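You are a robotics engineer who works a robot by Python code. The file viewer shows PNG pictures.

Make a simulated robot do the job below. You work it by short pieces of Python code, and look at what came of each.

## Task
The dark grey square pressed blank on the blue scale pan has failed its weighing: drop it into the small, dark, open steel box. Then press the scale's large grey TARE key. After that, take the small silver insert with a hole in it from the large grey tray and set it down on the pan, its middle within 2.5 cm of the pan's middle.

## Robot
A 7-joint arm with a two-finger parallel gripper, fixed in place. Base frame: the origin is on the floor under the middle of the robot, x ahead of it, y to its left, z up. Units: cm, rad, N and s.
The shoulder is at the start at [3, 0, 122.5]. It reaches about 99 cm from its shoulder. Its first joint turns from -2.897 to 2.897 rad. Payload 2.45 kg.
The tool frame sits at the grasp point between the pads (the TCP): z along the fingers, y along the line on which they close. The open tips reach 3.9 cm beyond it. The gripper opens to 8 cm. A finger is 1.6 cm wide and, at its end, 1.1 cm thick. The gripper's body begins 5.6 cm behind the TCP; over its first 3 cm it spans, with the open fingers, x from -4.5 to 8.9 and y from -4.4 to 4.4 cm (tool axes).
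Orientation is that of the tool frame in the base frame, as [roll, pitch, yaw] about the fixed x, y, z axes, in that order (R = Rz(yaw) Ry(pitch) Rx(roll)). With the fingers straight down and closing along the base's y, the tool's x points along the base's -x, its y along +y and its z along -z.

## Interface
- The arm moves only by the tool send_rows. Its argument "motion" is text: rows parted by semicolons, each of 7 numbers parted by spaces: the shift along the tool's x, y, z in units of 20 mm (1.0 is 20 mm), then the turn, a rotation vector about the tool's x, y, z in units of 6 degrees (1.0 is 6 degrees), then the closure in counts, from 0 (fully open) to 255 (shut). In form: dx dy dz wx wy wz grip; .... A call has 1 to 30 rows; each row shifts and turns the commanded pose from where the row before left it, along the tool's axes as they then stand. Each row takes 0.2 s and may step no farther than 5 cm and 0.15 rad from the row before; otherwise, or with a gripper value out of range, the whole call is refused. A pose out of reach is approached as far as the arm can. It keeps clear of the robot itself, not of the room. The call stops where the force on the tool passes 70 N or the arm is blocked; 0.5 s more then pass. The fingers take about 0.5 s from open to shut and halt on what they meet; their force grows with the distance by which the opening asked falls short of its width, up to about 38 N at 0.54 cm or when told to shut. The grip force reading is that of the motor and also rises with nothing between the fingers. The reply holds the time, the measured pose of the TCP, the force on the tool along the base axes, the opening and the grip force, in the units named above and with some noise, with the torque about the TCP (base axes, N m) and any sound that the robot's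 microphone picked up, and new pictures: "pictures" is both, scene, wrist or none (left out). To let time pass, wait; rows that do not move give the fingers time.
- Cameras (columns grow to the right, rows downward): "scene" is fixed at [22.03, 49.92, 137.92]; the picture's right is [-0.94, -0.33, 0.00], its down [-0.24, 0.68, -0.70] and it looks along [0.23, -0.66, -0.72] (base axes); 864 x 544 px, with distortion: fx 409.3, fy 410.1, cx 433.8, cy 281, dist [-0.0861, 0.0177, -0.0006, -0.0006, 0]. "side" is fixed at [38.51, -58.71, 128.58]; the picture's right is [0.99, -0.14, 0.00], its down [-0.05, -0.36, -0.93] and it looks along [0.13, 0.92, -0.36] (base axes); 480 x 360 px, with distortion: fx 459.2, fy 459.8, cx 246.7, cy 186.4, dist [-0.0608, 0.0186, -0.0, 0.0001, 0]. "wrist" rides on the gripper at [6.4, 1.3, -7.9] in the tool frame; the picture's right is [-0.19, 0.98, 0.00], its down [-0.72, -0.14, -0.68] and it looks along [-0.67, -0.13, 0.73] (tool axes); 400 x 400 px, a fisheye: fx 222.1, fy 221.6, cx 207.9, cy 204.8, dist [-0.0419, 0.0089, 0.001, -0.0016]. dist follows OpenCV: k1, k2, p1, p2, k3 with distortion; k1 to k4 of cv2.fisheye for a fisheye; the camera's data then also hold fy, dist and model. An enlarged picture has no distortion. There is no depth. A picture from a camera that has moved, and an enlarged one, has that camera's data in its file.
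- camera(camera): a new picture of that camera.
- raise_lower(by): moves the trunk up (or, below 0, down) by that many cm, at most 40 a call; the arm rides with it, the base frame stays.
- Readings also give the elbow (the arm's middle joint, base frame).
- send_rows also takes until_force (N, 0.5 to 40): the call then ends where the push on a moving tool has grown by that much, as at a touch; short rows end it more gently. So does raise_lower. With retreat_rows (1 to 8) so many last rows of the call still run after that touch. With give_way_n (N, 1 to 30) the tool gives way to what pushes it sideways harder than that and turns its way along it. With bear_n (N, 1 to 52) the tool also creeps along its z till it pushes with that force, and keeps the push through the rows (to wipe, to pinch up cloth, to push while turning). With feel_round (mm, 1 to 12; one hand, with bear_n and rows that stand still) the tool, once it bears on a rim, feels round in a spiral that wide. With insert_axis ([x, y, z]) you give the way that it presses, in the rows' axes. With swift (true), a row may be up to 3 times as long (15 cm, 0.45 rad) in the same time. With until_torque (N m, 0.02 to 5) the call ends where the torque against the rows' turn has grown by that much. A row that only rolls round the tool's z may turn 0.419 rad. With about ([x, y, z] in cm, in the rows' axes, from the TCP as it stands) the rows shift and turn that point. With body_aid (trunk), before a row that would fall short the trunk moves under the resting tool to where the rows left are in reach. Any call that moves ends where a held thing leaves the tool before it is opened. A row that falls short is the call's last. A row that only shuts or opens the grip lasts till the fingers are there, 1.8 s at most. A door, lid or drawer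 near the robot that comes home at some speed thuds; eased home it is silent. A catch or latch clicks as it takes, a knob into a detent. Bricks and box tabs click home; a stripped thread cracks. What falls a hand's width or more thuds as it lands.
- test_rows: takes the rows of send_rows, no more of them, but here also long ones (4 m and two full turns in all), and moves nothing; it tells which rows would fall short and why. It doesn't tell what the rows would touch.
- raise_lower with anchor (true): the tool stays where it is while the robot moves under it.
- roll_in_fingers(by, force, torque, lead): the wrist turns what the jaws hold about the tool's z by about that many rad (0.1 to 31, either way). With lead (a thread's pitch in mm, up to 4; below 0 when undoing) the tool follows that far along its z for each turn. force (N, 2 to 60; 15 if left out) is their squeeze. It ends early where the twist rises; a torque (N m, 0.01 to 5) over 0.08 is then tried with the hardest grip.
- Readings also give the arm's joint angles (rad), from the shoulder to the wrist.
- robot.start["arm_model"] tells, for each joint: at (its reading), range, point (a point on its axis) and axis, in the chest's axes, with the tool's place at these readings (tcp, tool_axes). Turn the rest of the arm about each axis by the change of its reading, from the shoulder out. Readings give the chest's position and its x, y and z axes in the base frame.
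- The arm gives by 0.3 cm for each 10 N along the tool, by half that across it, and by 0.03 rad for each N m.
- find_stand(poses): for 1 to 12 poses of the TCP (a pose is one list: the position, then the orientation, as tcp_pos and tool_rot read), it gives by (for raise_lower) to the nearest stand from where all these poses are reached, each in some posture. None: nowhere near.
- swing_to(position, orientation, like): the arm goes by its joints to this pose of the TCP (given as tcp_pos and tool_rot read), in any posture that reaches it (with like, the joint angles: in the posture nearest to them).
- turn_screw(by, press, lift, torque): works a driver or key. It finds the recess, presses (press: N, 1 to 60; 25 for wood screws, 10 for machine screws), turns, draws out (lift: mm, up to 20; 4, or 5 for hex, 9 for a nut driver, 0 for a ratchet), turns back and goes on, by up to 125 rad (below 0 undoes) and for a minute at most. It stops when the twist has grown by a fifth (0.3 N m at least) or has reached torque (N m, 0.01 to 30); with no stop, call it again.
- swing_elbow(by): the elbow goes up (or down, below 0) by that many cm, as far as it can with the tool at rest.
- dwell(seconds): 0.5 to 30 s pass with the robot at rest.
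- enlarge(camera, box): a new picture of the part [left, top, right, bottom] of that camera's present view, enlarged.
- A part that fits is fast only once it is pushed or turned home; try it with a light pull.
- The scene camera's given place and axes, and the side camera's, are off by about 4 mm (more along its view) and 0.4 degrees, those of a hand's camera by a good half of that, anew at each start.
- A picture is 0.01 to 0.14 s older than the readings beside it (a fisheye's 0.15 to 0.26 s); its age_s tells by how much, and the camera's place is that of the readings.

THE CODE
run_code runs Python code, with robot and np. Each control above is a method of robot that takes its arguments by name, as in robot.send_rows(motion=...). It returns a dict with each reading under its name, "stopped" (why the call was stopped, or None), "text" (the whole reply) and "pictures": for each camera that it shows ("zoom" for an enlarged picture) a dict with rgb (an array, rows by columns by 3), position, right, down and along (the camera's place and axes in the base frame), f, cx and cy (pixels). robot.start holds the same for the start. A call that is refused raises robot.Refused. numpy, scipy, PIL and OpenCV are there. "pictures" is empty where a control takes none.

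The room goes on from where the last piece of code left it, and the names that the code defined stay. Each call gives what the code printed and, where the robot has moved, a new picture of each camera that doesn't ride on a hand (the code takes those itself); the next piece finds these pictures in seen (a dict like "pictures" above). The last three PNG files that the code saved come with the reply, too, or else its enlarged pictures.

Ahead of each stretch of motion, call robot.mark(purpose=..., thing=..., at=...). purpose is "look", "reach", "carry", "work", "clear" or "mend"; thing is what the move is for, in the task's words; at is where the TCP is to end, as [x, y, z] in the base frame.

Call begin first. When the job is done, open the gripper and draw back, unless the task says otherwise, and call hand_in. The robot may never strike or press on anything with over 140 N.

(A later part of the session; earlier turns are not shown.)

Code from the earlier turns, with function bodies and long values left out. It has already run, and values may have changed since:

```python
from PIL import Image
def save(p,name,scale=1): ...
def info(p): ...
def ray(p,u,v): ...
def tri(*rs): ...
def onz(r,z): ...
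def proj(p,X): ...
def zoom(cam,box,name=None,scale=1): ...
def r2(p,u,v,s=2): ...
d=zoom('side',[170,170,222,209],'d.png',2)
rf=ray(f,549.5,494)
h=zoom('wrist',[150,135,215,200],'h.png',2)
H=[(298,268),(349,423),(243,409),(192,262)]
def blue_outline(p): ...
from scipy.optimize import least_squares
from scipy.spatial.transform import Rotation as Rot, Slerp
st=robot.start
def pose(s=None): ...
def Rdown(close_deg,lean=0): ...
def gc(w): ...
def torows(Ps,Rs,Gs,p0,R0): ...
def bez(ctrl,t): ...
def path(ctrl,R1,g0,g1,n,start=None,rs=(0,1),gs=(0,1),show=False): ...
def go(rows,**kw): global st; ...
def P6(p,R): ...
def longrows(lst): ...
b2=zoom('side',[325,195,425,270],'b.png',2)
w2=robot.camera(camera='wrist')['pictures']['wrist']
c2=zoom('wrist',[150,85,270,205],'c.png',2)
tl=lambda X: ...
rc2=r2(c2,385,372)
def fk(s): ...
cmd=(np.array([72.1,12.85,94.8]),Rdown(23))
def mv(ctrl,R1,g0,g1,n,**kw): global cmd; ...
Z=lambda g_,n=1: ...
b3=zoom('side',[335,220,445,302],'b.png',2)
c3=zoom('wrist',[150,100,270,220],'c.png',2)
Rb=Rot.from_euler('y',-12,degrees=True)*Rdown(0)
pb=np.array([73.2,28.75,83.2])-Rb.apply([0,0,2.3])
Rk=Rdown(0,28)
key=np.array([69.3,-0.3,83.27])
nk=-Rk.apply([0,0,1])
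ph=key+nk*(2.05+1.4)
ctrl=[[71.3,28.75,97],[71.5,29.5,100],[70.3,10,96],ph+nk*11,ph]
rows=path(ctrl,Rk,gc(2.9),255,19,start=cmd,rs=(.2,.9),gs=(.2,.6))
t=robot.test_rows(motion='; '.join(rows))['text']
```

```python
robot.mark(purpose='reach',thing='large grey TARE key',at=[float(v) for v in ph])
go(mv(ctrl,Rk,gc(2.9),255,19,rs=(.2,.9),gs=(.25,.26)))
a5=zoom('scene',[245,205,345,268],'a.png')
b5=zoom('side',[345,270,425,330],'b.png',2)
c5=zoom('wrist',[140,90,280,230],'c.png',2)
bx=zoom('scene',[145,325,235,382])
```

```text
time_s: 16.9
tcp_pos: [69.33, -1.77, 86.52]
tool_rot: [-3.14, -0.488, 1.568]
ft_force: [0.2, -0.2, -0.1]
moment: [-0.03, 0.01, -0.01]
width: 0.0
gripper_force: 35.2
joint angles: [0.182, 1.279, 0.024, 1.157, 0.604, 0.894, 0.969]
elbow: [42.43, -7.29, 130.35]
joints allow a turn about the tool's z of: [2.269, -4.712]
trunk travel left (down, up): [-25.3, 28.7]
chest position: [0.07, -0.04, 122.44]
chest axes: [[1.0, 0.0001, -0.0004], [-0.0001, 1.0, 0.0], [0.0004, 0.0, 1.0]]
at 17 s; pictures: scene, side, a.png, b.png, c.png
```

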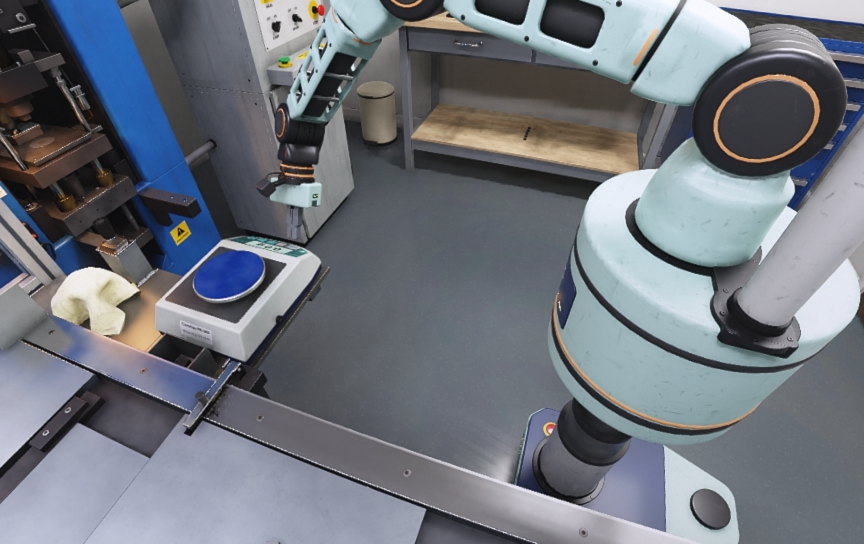

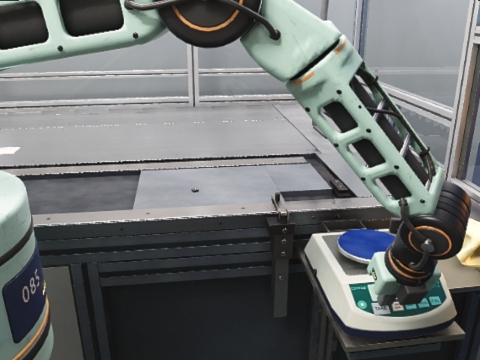

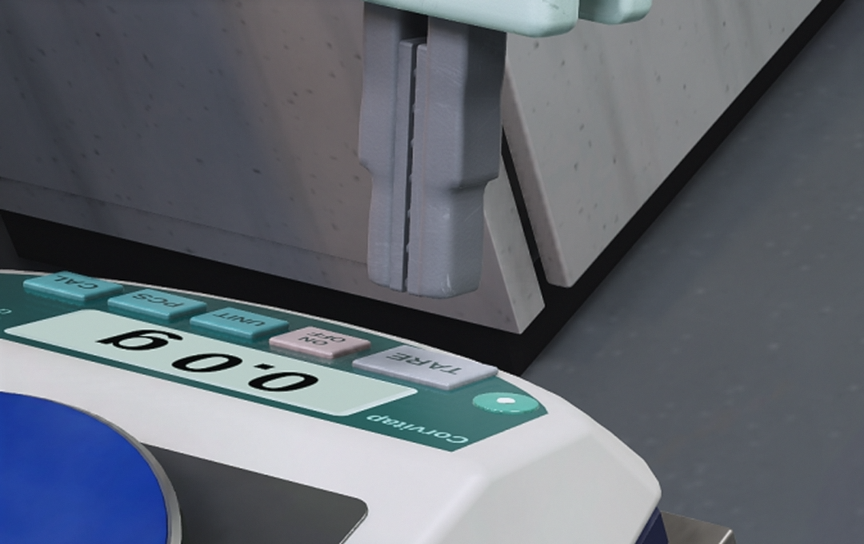

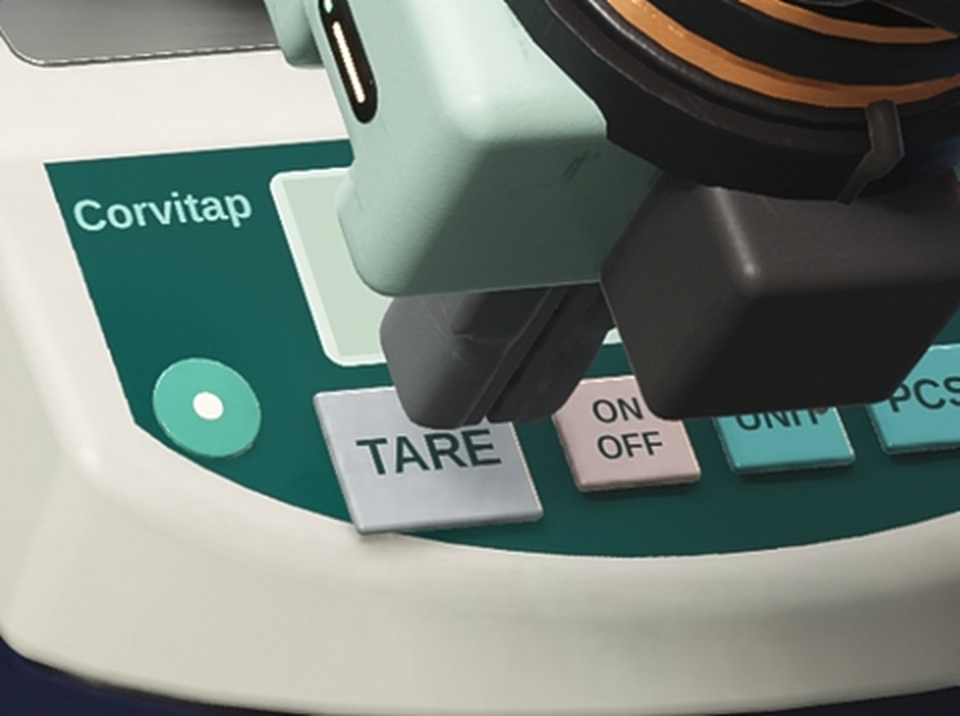

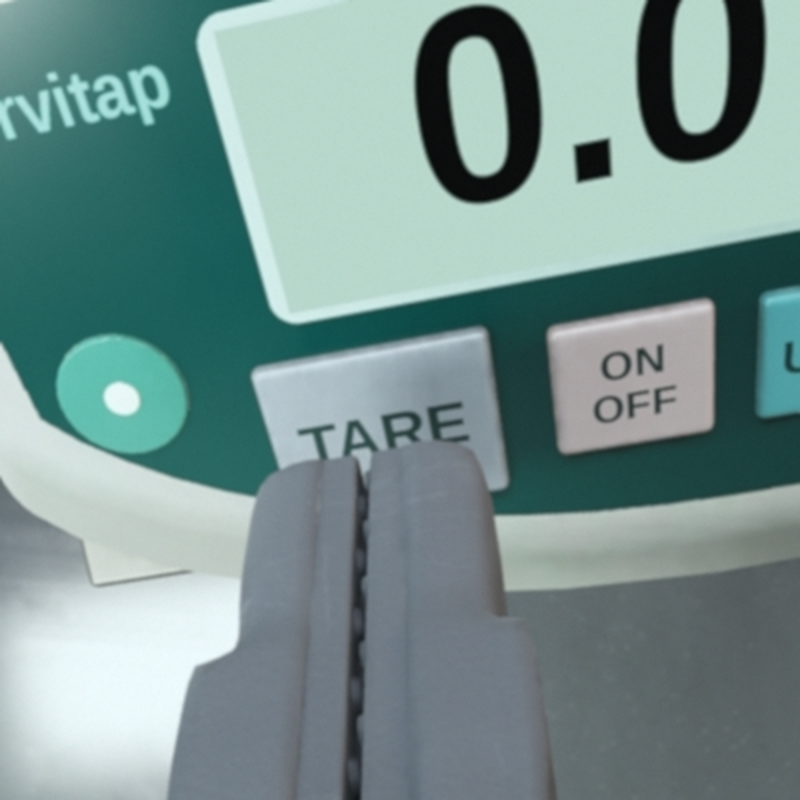

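```python
p0,R0=pose()
for q,s in zip([(250,371),(487,325),(509,488)],H[:3]):
    X,er=tri(r2(c5,*q),r2(h,*s));print(X,er,tl(X))
def onplane(r,pt,nrm):
    o,d=r;return o+d*((pt-o)@nrm)/(d@nrm)
print('tip front (wrist)',tl(onplane(r2(c5,365,455),p0+R0.apply([.72,0,0]),R0.apply([1,0,0]))))
Image.fromarray((255*(bx['rgb']/255.)**.55).astype(np.uint8)).save('a.png')
```

```text
[68.    0.63 83.85] [0.02, 0.02] [ 0.86 -1.33  3.48]
[70.72  0.63 83.98] [0.03, 0.03] [0.93 1.39 3.37]
[70.71 -1.25 83.02] [0.01, 0.01] [-1.18  1.38  3.33]
tip front (wrist) [0.72 0.02 1.55]
at 17 s; pictures: a.png
```

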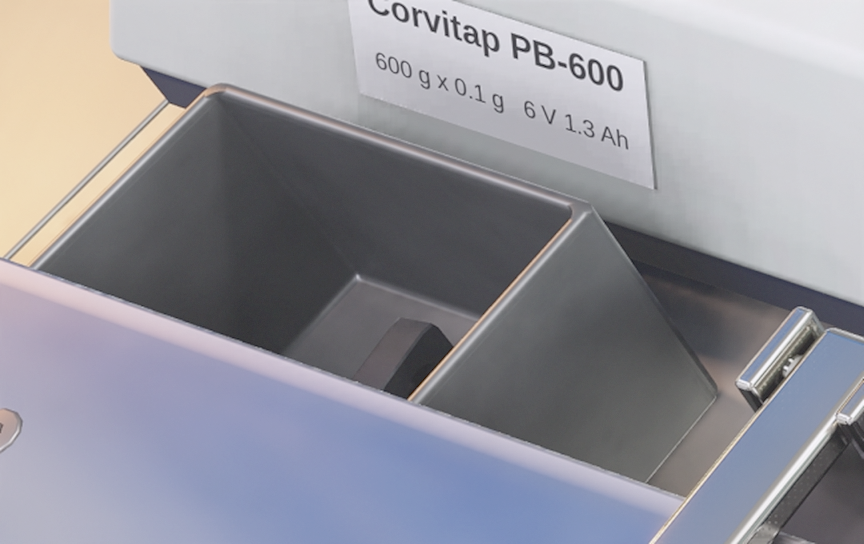

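```python
robot.mark(purpose='work',thing='large grey TARE key',at=[float(v) for v in p0+R0.apply([0,-.05,2.1])])
rows=['0 -0.01 0.2 0 0 0 255','0 -0.015 0.25 0 0 0 255','0 0 0.2 0 0 0 255','0 0 0.1 0 0 0 255']+['0 0 0.05 0 0 0 255']*12
go(rows,until_force=6)
a6=zoom('scene',[255,225,325,269],'a.png')
b6=zoom('side',[345,270,425,330],'b.png',2)
c6=zoom('wrist',[120,60,320,260],'c.png',2)
print(tl(st['tcp_pos']))
```

```text
time_s: 20.3
tcp_pos: [69.16, -0.86, 84.58]
tool_rot: [-3.14, -0.488, 1.569]
ft_force: [-1.4, -1.0, 1.9]
moment: [-0.02, 0.05, -0.02]
width: 0.0
gripper_force: 33.2
joint angles: [0.173, 1.311, 0.03, 1.147, 0.609, 0.869, 0.965]
elbow: [42.63, -6.71, 129.16]
joints allow a turn about the tool's z of: [2.269, -4.712]
trunk travel left (down, up): [-25.3, 28.7]
chest position: [0.04, -0.04, 122.44]
chest axes: [[1.0, 0.0, -0.0002], [0.0, 1.0, 0.0001], [0.0002, -0.0001, 1.0]]
heard: click, click, click, click
stopped in row 14: the force on the tool changed by as much as was asked; the commanded pose now lies on the row's line, as far along as the tool got
[-0.11 -0.17  2.14]
at 20 s; pictures: scene, side, a.png, b.png, c.png
```

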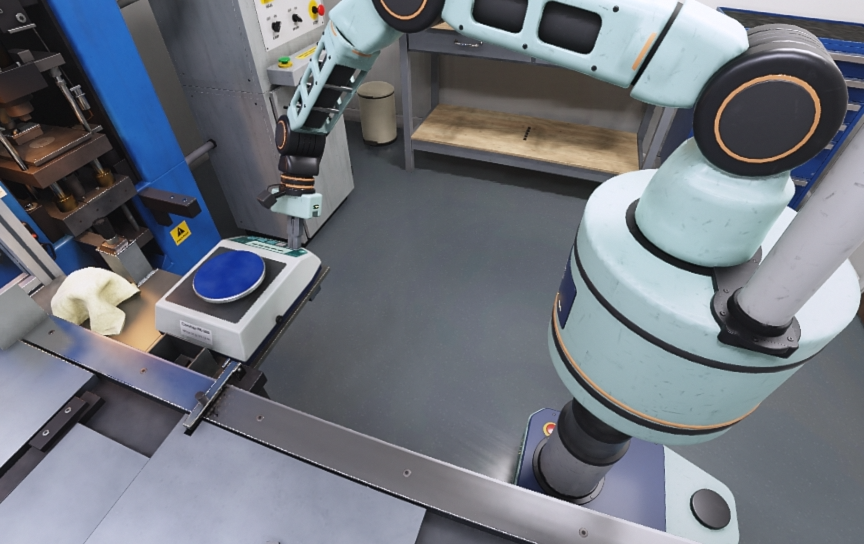

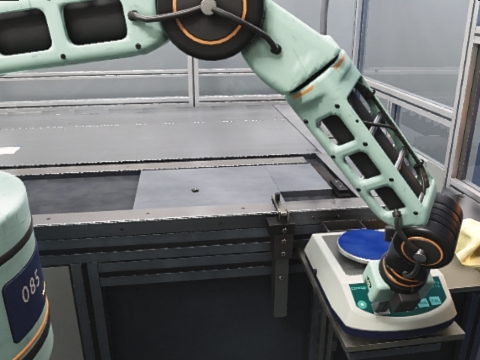

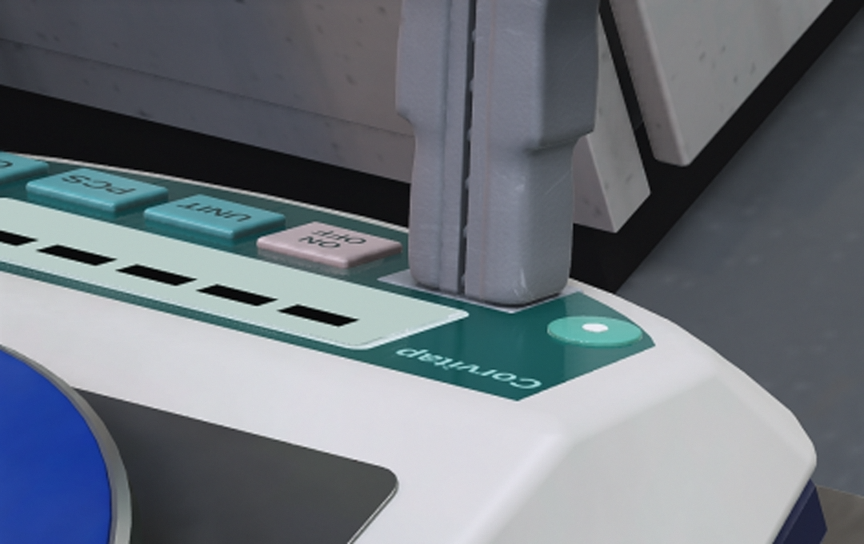

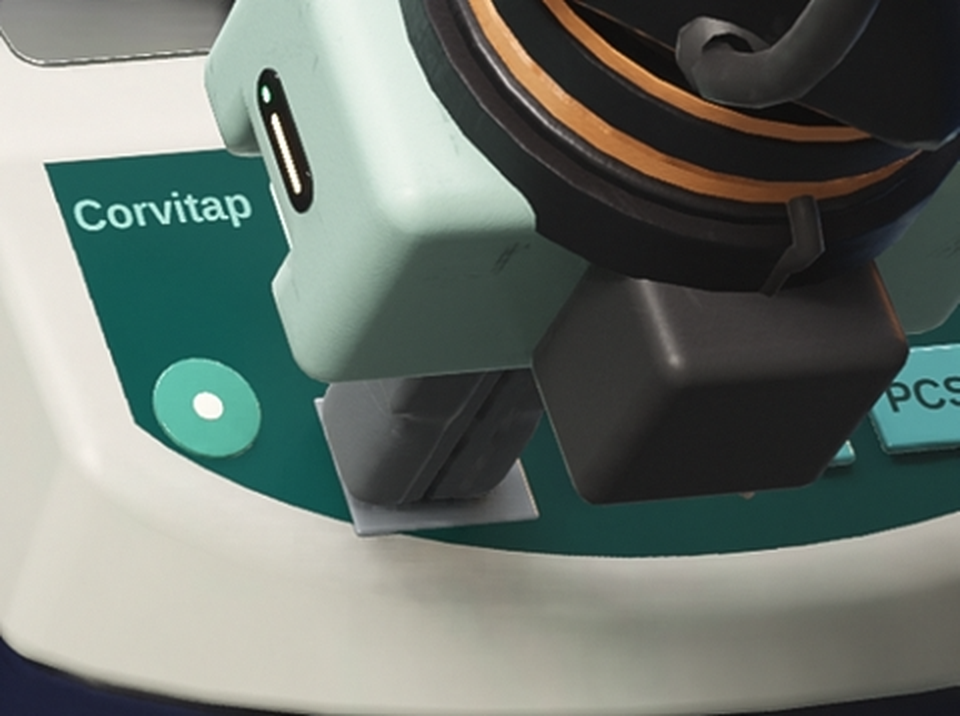

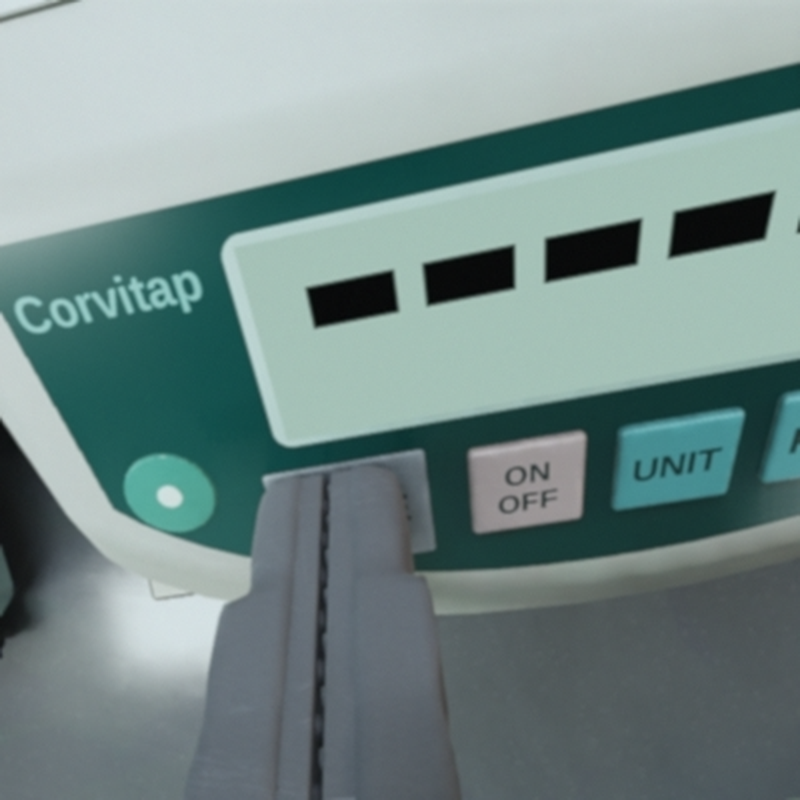

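```python
cmd=(np.array(st['tcp_pos'])+[.05,-.05,0],Rk)
Ri=Rdown(20.5); pi_=np.array([41.2,47.05,92.0])
ctrl=[cmd[0]+nk*9,[64,2,99],[52,27,100],[41.2,47.05,103],pi_]
rows=path(ctrl,Ri,255,gc(2.4),24,start=cmd,rs=(.12,.8),gs=(.25,.26))
t=robot.test_rows(motion='; '.join(rows))['text'];print(t)
print(np.array([bez([cmd[0]]+ctrl,t) for t in np.linspace(0,1,16)]).round(1))
if 'every row' in t:
    robot.mark(purpose='reach',thing='small silver insert',at=[41.2,47.05,89.2])
    go(mv(ctrl,Ri,255,gc(2.4),24,rs=(.12,.8),gs=(.25,.26)))
    a7=zoom('scene',[0,300,440,544],'a.png')
    b7=zoom('side',[165,155,229,203],'b.png',2)
    c7=zoom('wrist',[150,85,270,205],'c.png',2)
```

```text
every row is in reach
[[69.2 -0.9 84.6]
 [69.  -1.8 87.2]
 [68.3 -1.6 89.5]
 [67.1 -0.3 91.7]
 [65.4  2.1 93.6]
 [63.4  5.4 95.3]
 [61.   9.6 96.7]
 [58.4 14.4 97.8]
 [55.5 19.7 98.6]
 [52.6 25.2 99.2]
 [49.8 30.7 99.4]
 [47.1 35.8 99.2]
 [44.8 40.3 98.5]
 [42.9 43.9 97.2]
 [41.7 46.2 95.1]
 [41.2 47.  92. ]]
time_s: 25.5
tcp_pos: [41.16, 47.03, 91.91]
tool_rot: [3.137, -0.001, 1.929]
ft_force: [0.1, -0.6, -0.2]
moment: [0.02, -0.04, -0.03]
width: 2.39
gripper_force: 0.1
joint angles: [-1.056, 1.014, -0.244, 1.548, 0.361, 0.62, 1.84]
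elbow: [21.52, 31.33, 140.75]
joints allow a turn about the tool's z of: [1.396, -5.934]
trunk travel left (down, up): [-25.3, 28.7]
chest position: [0.03, -0.01, 122.44]
chest axes: [[1.0, -0.0001, -0.0002], [0.0001, 1.0, -0.0002], [0.0002, 0.0002, 1.0]]
heard: click
at 25 s; pictures: scene, side, a.png, b.png, c.png
```

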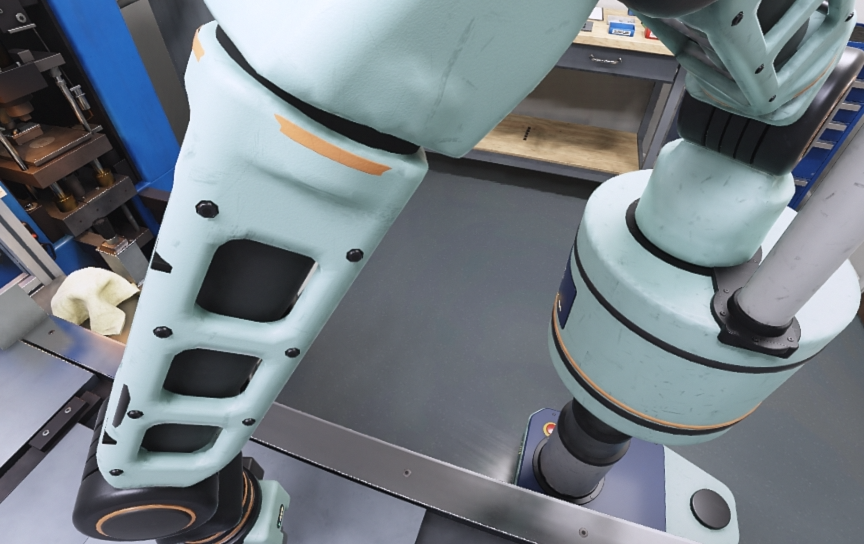

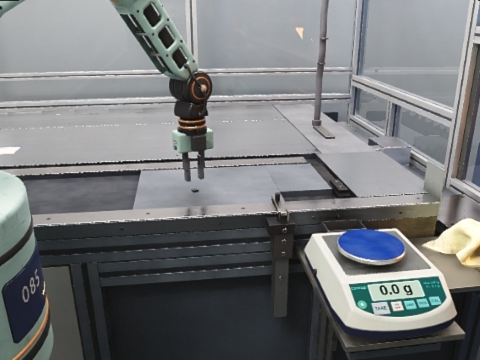

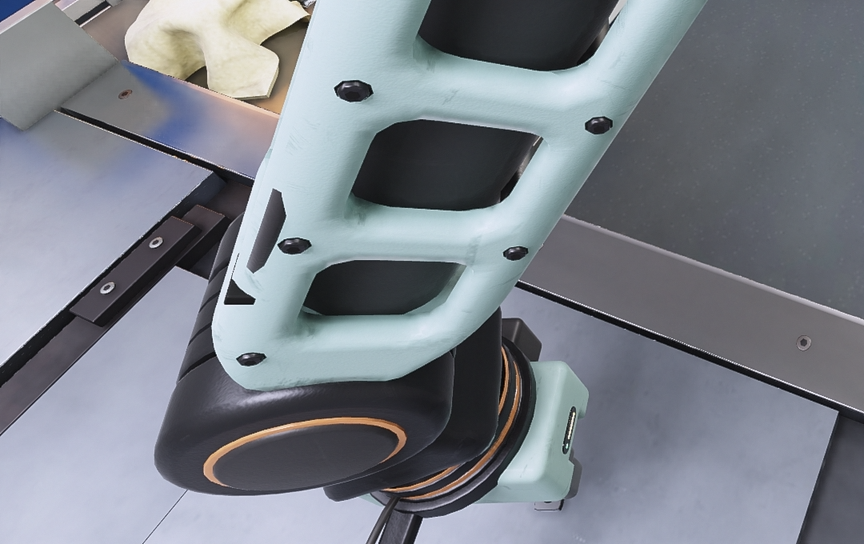

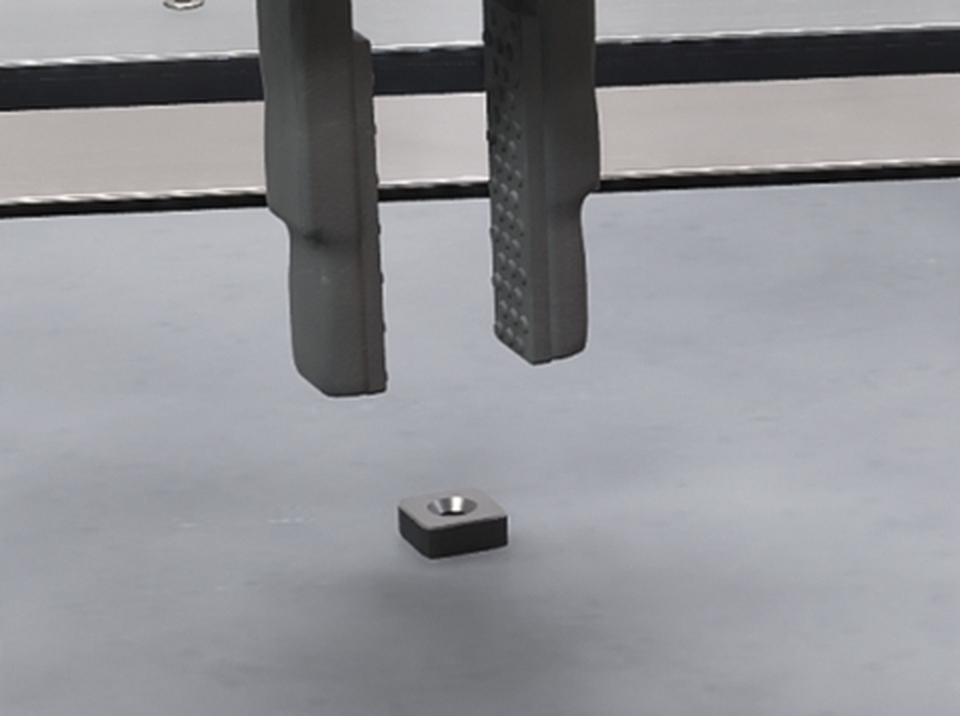

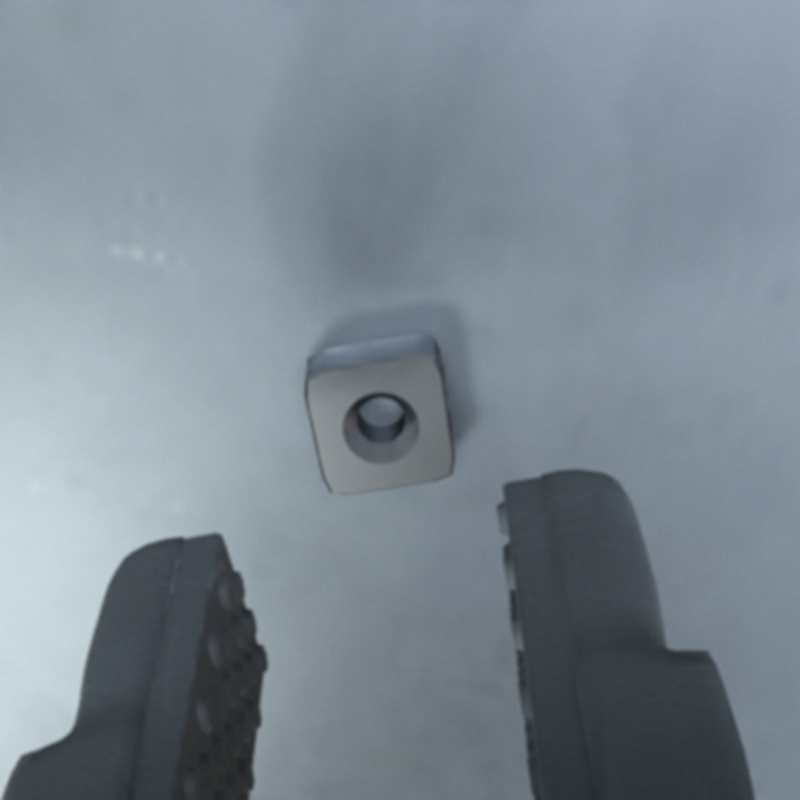

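```python
p0,R0=pose()
Xi,er=tri(r2(b7,453,505),r2(c7,381,428));print('insert',Xi,er,tl(Xi))
Xt,er=tri(r2(b7,497,342),r2(c7,505,484));print('tip',Xt,er,tl(Xt))
print(tri(r2(b7,453,505),r2(c7,381,428),rf))
print([tl(onz(r2(c7,*q),Xi[2])) for q in [(381,428),(302,376),(441,351),(457,477),(326,497)]])
print([tl(onz(r2(c7,*q),Xt[2])) for q in [(505,484),(219,533),(264,664)]])
o,dv=r2(d,433,377); top=onz((o,dv),Xi[2]); o,dv=r2(d,435,412); t=np.linalg.norm(top[:2]-o[:2])/np.linalg.norm(dv[:2]); print('thick',top[2]-(o+t*dv)[2])
# same method on blank for reference
print(tri(r2(b3,476,309),r2(c3,502,379)) if False else '')
print(tri(r2(b2,477,229),r2(c2,582,445)),tri(r2(b2,414,445),rc2))
# pan centre from close wrist picture
pts=blue_outline(w2)[::2]
P=np.array([onz(ray(w2,*q),87.78) for q in pts])[:,:2]
s=least_squares(lambda x:np.linalg.norm(P-x[:2],axis=1)-x[2],[72.8,13.5,6],loss='cauchy',f_scale=.05);print('pan',s.x)
```

```text
insert [40.93 47.09 87.06] [0.15, 0.15] [ 0.13 -0.22  4.85]
tip [41.85 47.98 89.59] [0.23, 0.23] [0.65 0.97 2.33]
(array([41.14, 47.29, 87.21]), [0.43, 0.14, 0.5])
[array([ 0.08, -0.08,  4.85]), array([ 0.83, -0.79,  4.85]), array([0.8 , 0.71, 4.85]), array([-0.67,  0.65,  4.85]), array([-0.63, -0.86,  4.85])]
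[array([0.56, 1.18, 2.33]), array([ 0.57, -1.51,  2.31]), array([-0.98, -1.5 ,  2.31])]
thick 0.5006845137301354

(array([73.39, 14.35, 92.06]), [0.27, 0.27]) (array([71.87, 12.9 , 88.11]), [0.23, 0.23])
pan [72.80081905 13.61045819  5.89828878]
at 25 s; pictures: none, as the robot has not moved
```

```python
pg=cmd[0]+R0.apply([.12,.13,0]); pg[2]=cmd[0][2]-3.1
robot.mark(purpose='reach',thing='small silver insert',at=[float(v) for v in pg])
Ri=Rdown(19.2)
go(mv([pg+[0,0,2.5],pg+[0,0,1.5],pg],Ri,gc(2.4),gc(2.05),8,gs=(0,.01),rs=(0,.6)),until_force=3)
b8=zoom('side',[170,165,222,204],'b.png',2)
c8=zoom('wrist',[150,100,270,220],'c.png',2)
```

```text
time_s: 27.7
tcp_pos: [41.23, 47.26, 88.82]
tool_rot: [3.139, 0.002, 1.907]
ft_force: [0.0, 0.7, 0.1]
moment: [0.0, 0.02, 0.0]
width: 2.0
gripper_force: 0.1
joint angles: [-1.052, 1.079, -0.237, 1.515, 0.379, 0.592, 1.854]
elbow: [22.52, 32.11, 138.26]
joints allow a turn about the tool's z of: [1.396, -5.934]
trunk travel left (down, up): [-25.3, 28.7]
chest position: [0.04, -0.01, 122.44]
chest axes: [[1.0, -0.0001, -0.0003], [0.0001, 1.0, -0.0002], [0.0003, 0.0002, 1.0]]
at 28 s; pictures: scene, side, b.png, c.png
```

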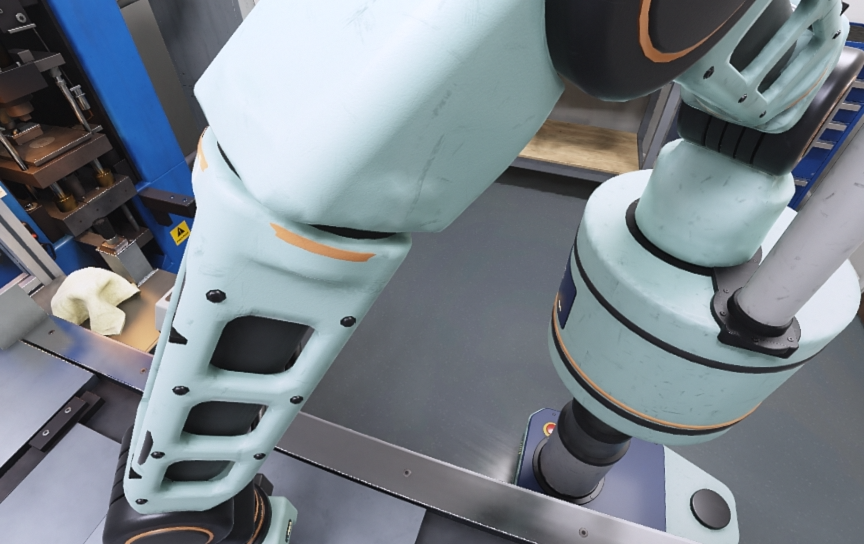

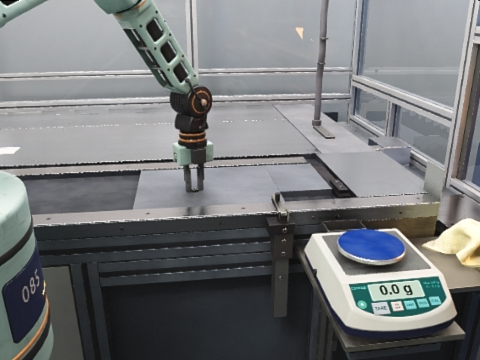

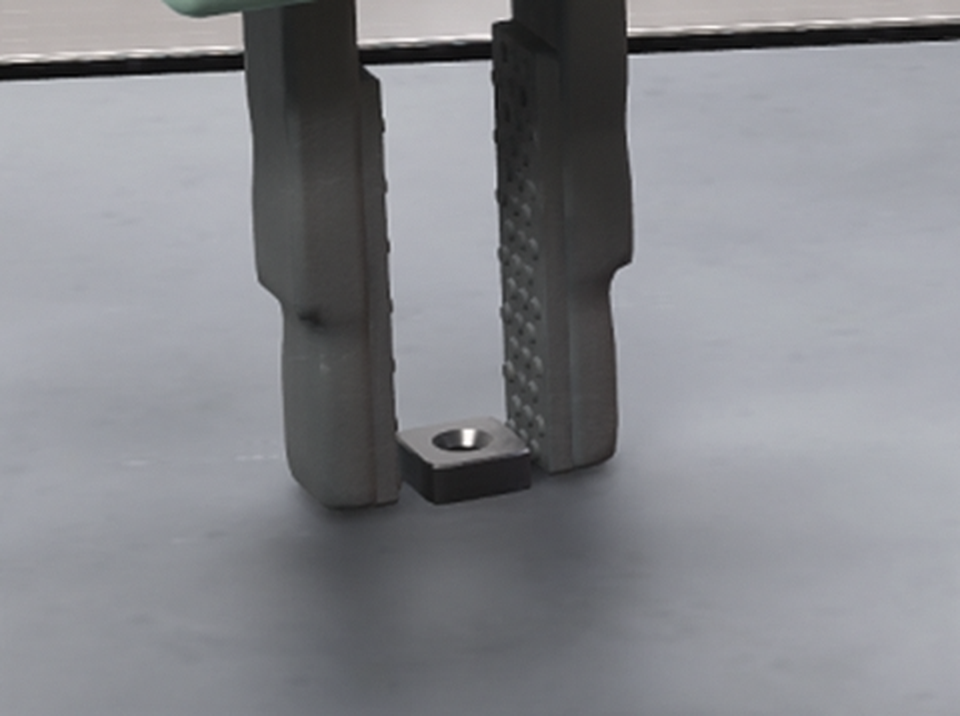

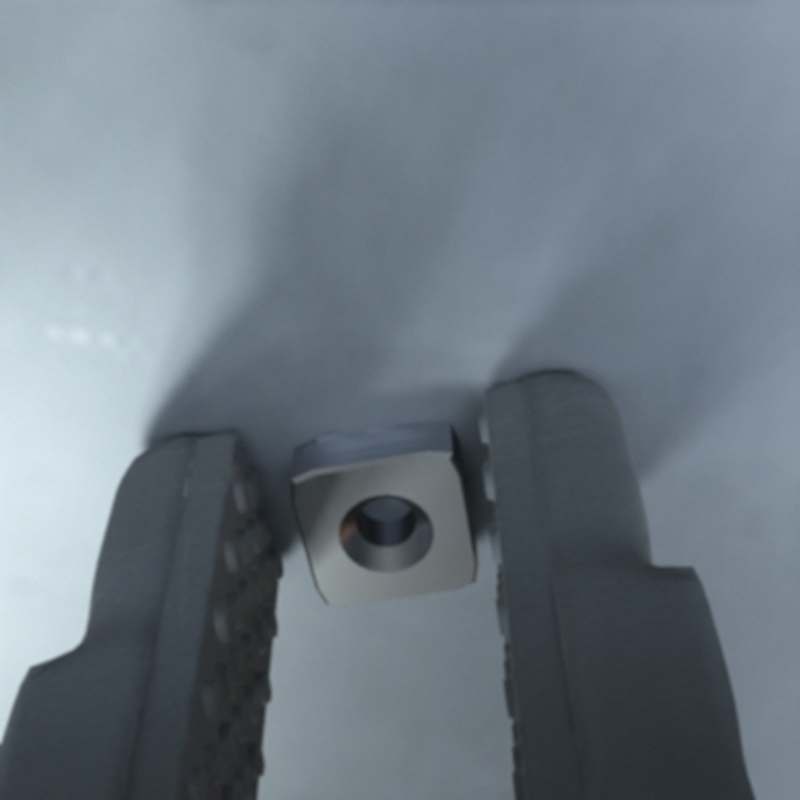

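```python
pg2=cmd[0]+Ri.apply([-.05,.03,.06])
robot.mark(purpose='reach',thing='small silver insert',at=[float(v) for v in pg2])
go(mv([pg2],Ri,gc(1.1),gc(1.1),1)+Z(gc(1.1),2))
b8=zoom('side',[170,165,222,204],'b.png',2)
c8=zoom('wrist',[150,100,270,220],'c.png',2)
```

```text
time_s: 29.2
tcp_pos: [41.39, 47.24, 88.77]
tool_rot: [3.139, 0.002, 1.907]
ft_force: [0.5, 0.0, 0.1]
mean force: [-0.09, -0.13, -0.12]
moment: [-0.01, 0.0, 0.0]
width: 1.46
gripper_force: 21.7
joint angles: [-1.049, 1.082, -0.237, 1.511, 0.379, 0.593, 1.852]
elbow: [22.68, 32.24, 137.95]
joints allow a turn about the tool's z of: [1.396, -5.934]
trunk travel left (down, up): [-25.3, 28.7]
chest position: [0.04, -0.01, 122.44]
chest axes: [[1.0, -0.0001, -0.0003], [0.0001, 1.0, -0.0002], [0.0003, 0.0002, 1.0]]
at 29 s; pictures: scene, side, b.png, c.png
```

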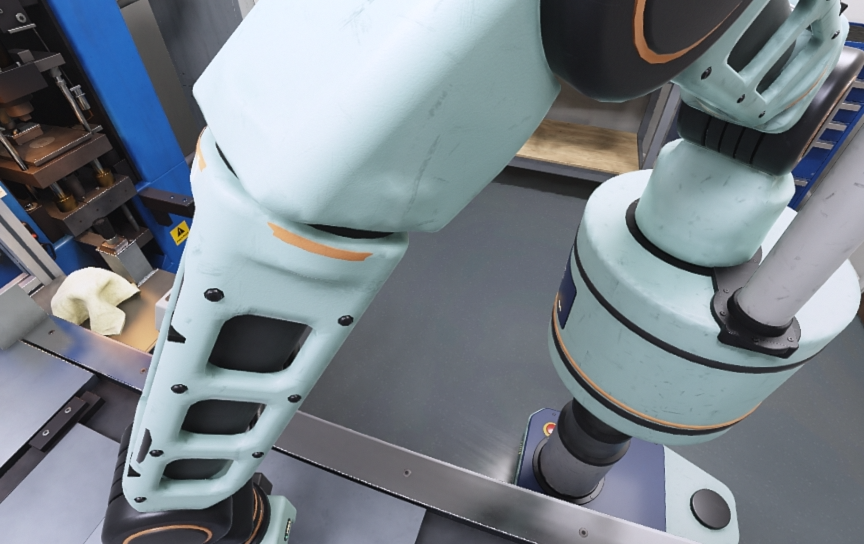

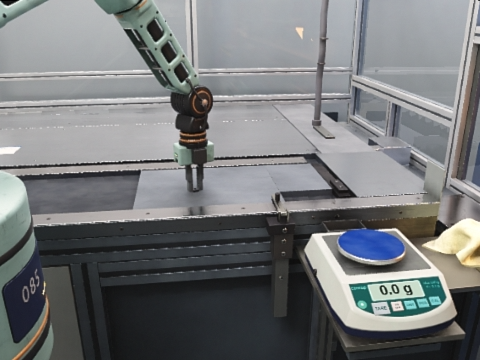

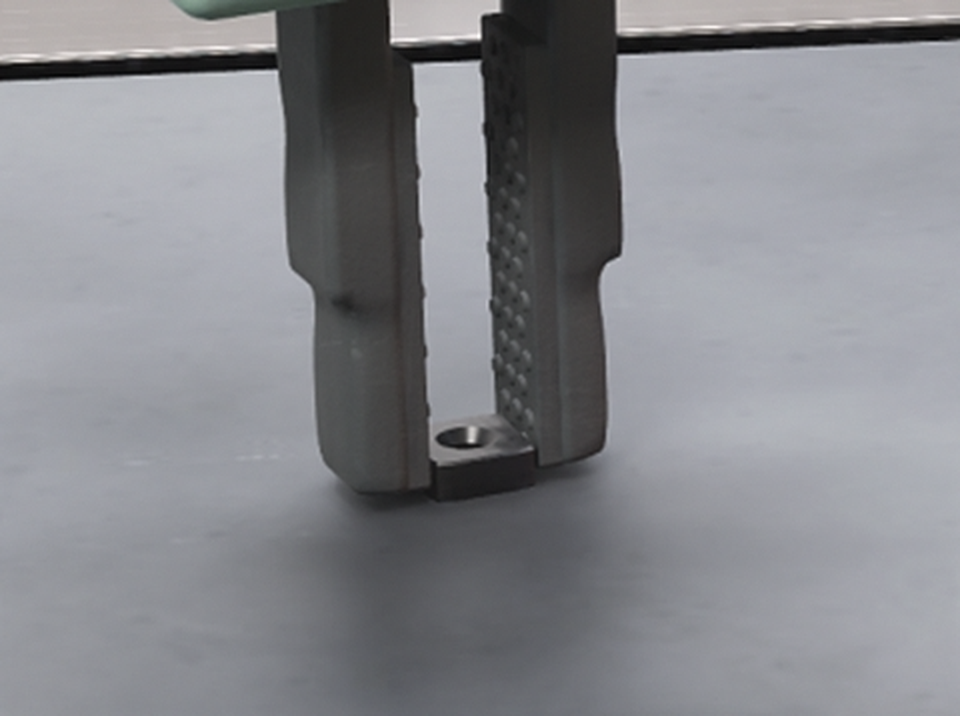

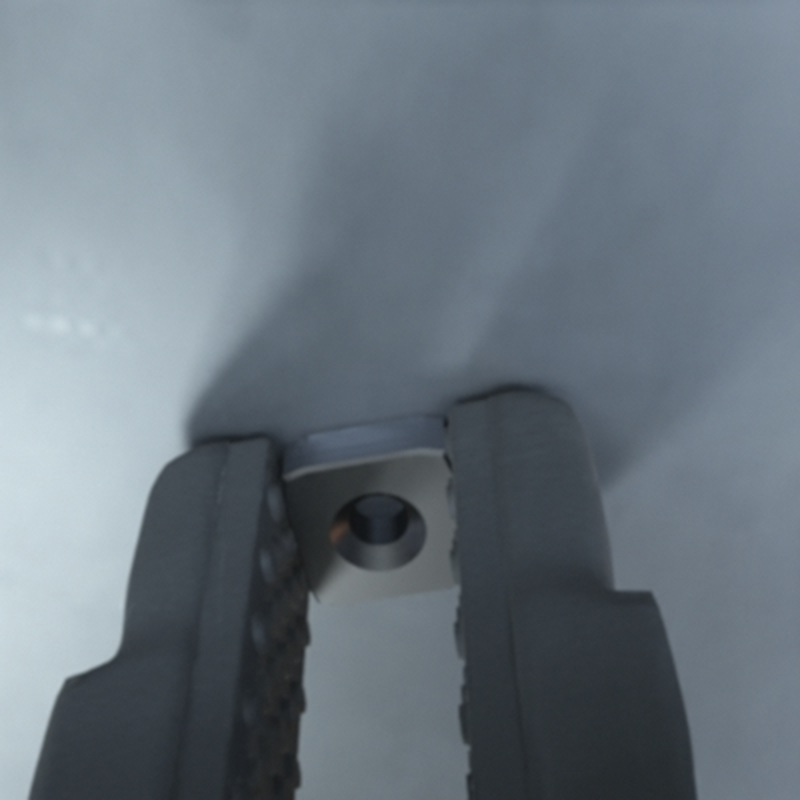

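```python
cmd=(cmd[0]+[0,0,-.08],cmd[1])
pp=np.array([72.8,13.55,90.25])
ctrl=[cmd[0]+[0,0,9],[52,33,98],pp+[0,0,9],pp]
rows=path(ctrl,Ri,gc(1.1),gc(1.1),20,start=cmd)
t=robot.test_rows(motion='; '.join(rows))['text'];print(t)
print(np.array([bez([cmd[0]]+ctrl,t) for t in np.linspace(0,1,11)]).round(1))
if 'every row' in t:
    robot.mark(purpose='carry',thing='small silver insert',at=[72.8,13.55,89.92])
    go(mv(ctrl,Ri,gc(1.1),gc(1.1),20))
    a9=zoom('scene',[180,240,285,306],'a.png')
    b9=zoom('side',[342,220,398,262],'b.png',2)
    c9=zoom('wrist',[150,100,270,220],'c.png',2)
```

```text
every row is in reach
[[41.3 47.2 88.8]
 [42.  46.4 91.9]
 [43.8 44.1 94.1]
 [46.8 40.6 95.7]
 [50.7 36.2 96.7]
 [55.2 31.4 97.2]
 [60.  26.3 97.2]
 [64.7 21.5 96.6]
 [68.7 17.5 95.3]
 [71.7 14.6 93.3]
 [72.8 13.6 90.2]]
time_s: 33.6
tcp_pos: [72.62, 13.58, 90.28]
tool_rot: [3.141, 0.002, 1.907]
ft_force: [1.1, -0.2, 0.4]
moment: [-0.04, -0.02, -0.01]
width: 1.46
gripper_force: 21.7
joint angles: [-0.309, 1.257, -0.244, 1.026, 0.302, 0.888, 1.274]
elbow: [41.13, 11.3, 131.48]
joints allow a turn about the tool's z of: [1.92, -4.887]
trunk travel left (down, up): [-25.3, 28.7]
chest position: [0.08, -0.03, 122.44]
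chest axes: [[1.0, 0.0002, -0.0004], [-0.0002, 1.0, 0.0], [0.0004, 0.0, 1.0]]
at 34 s; pictures: scene, side, a.png, b.png, c.png
```

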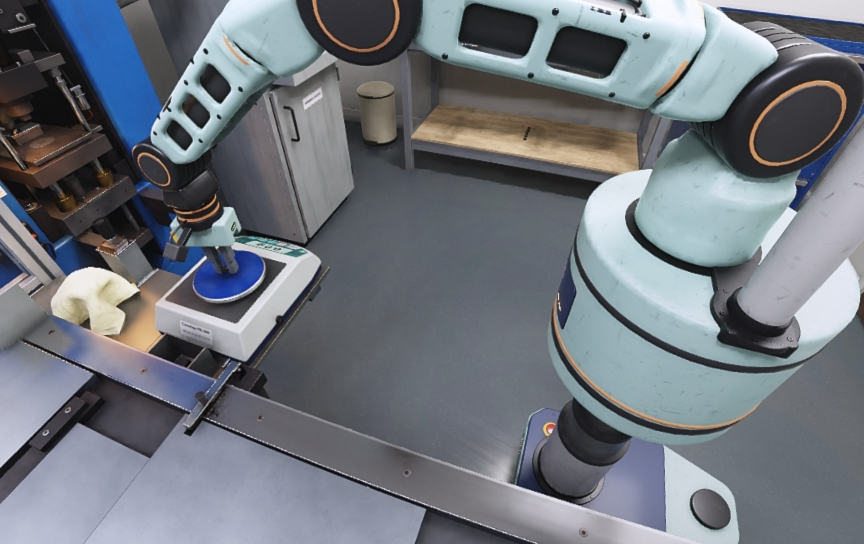

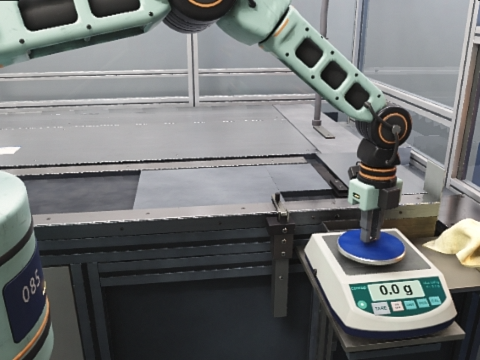

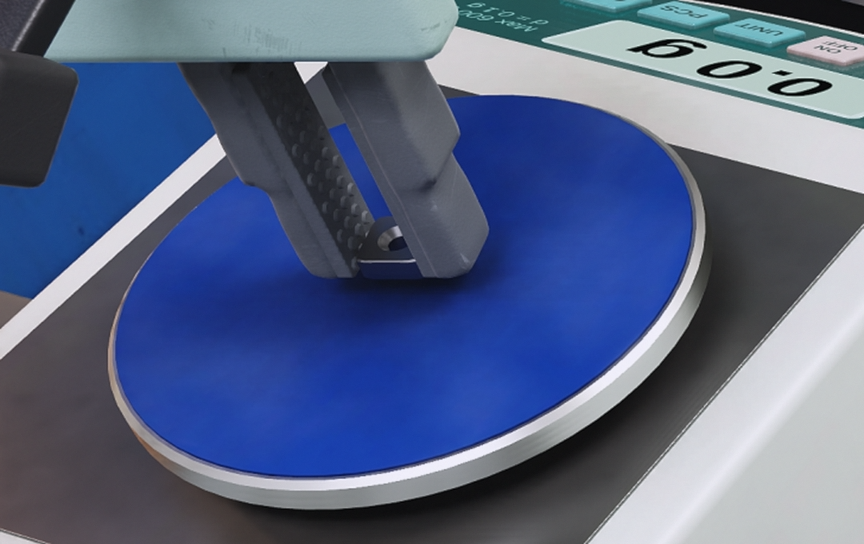

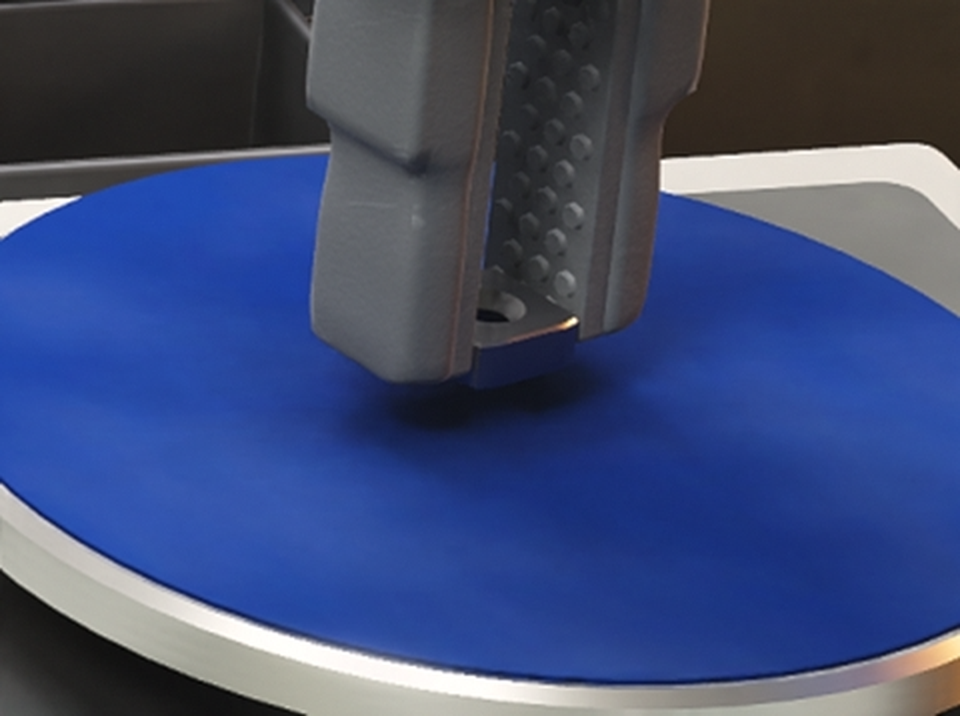

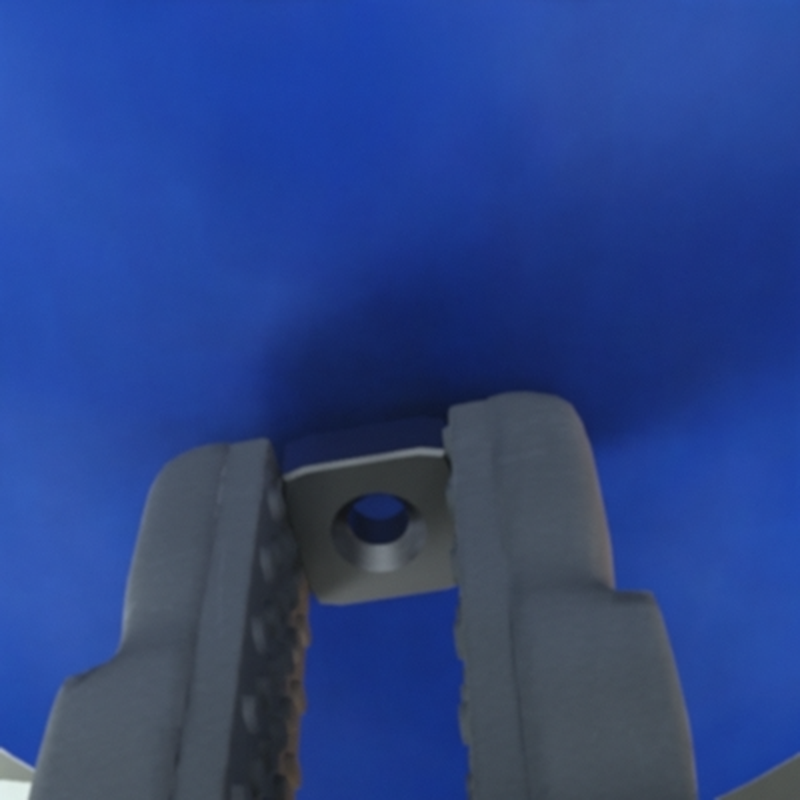

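```python
X,er=tri(ray(a9,396,238),r2(b9,486,306)); gap=X[2]-.5-87.57; print(X,er,gap)
dz=float(np.clip(gap-.04,.25,.5))
pe=cmd[0]+[.05,0,-dz]
robot.mark(purpose='carry',thing='small silver insert',at=[float(v) for v in pe])
go(mv([pe],Ri,gc(1.1),gc(1.1),3),until_force=2.5)
robot.mark(purpose='clear',thing='small silver insert',at=[float(v) for v in pe])
go(Z(gc(1.9),1))
a9=zoom('scene',[180,240,285,306],'a.png')
b9=zoom('side',[335,220,445,302],'b.png',2)
c9=zoom('wrist',[150,100,270,220],'c.png',2)
```

```text
[72.73 13.92 88.63] [0.44, 0.44] 0.5600000000000023
time_s: 34.8
tcp_pos: [72.84, 13.75, 89.83]
tool_rot: [3.141, 0.002, 1.905]
ft_force: [1.0, -0.2, -0.5]
moment: [0.02, 0.01, 0.02]
width: 1.46
gripper_force: 21.7
joint angles: [-0.309, 1.269, -0.244, 1.012, 0.302, 0.89, 1.276]
elbow: [41.13, 10.95, 131.0]
joints allow a turn about the tool's z of: [1.92, -4.887]
trunk travel left (down, up): [-25.3, 28.7]
chest position: [0.02, -0.02, 122.44]
chest axes: [[1.0, -0.0014, -0.0006], [0.0014, 1.0, -0.0001], [0.0006, 0.0001, 1.0]]
time_s: 35.8
tcp_pos: [72.72, 13.69, 89.91]
tool_rot: [-3.14, 0.0, 1.909]
ft_force: [-0.3, 0.3, -0.3]
mean force: [-0.17, -0.03, 0.26]
moment: [-0.03, -0.01, -0.03]
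width: 1.9
gripper_force: 0.2
joint angles: [-0.307, 1.269, -0.244, 1.012, 0.302, 0.89, 1.274]
elbow: [41.17, 11.3, 130.84]
joints allow a turn about the tool's z of: [1.92, -4.887]
trunk travel left (down, up): [-25.3, 28.7]
chest position: [0.05, -0.03, 122.44]
chest axes: [[1.0, -0.0001, -0.0003], [0.0001, 1.0, -0.0001], [0.0003, 0.0001, 1.0]]
at 36 s; pictures: scene, side, a.png, b.png, c.png
```

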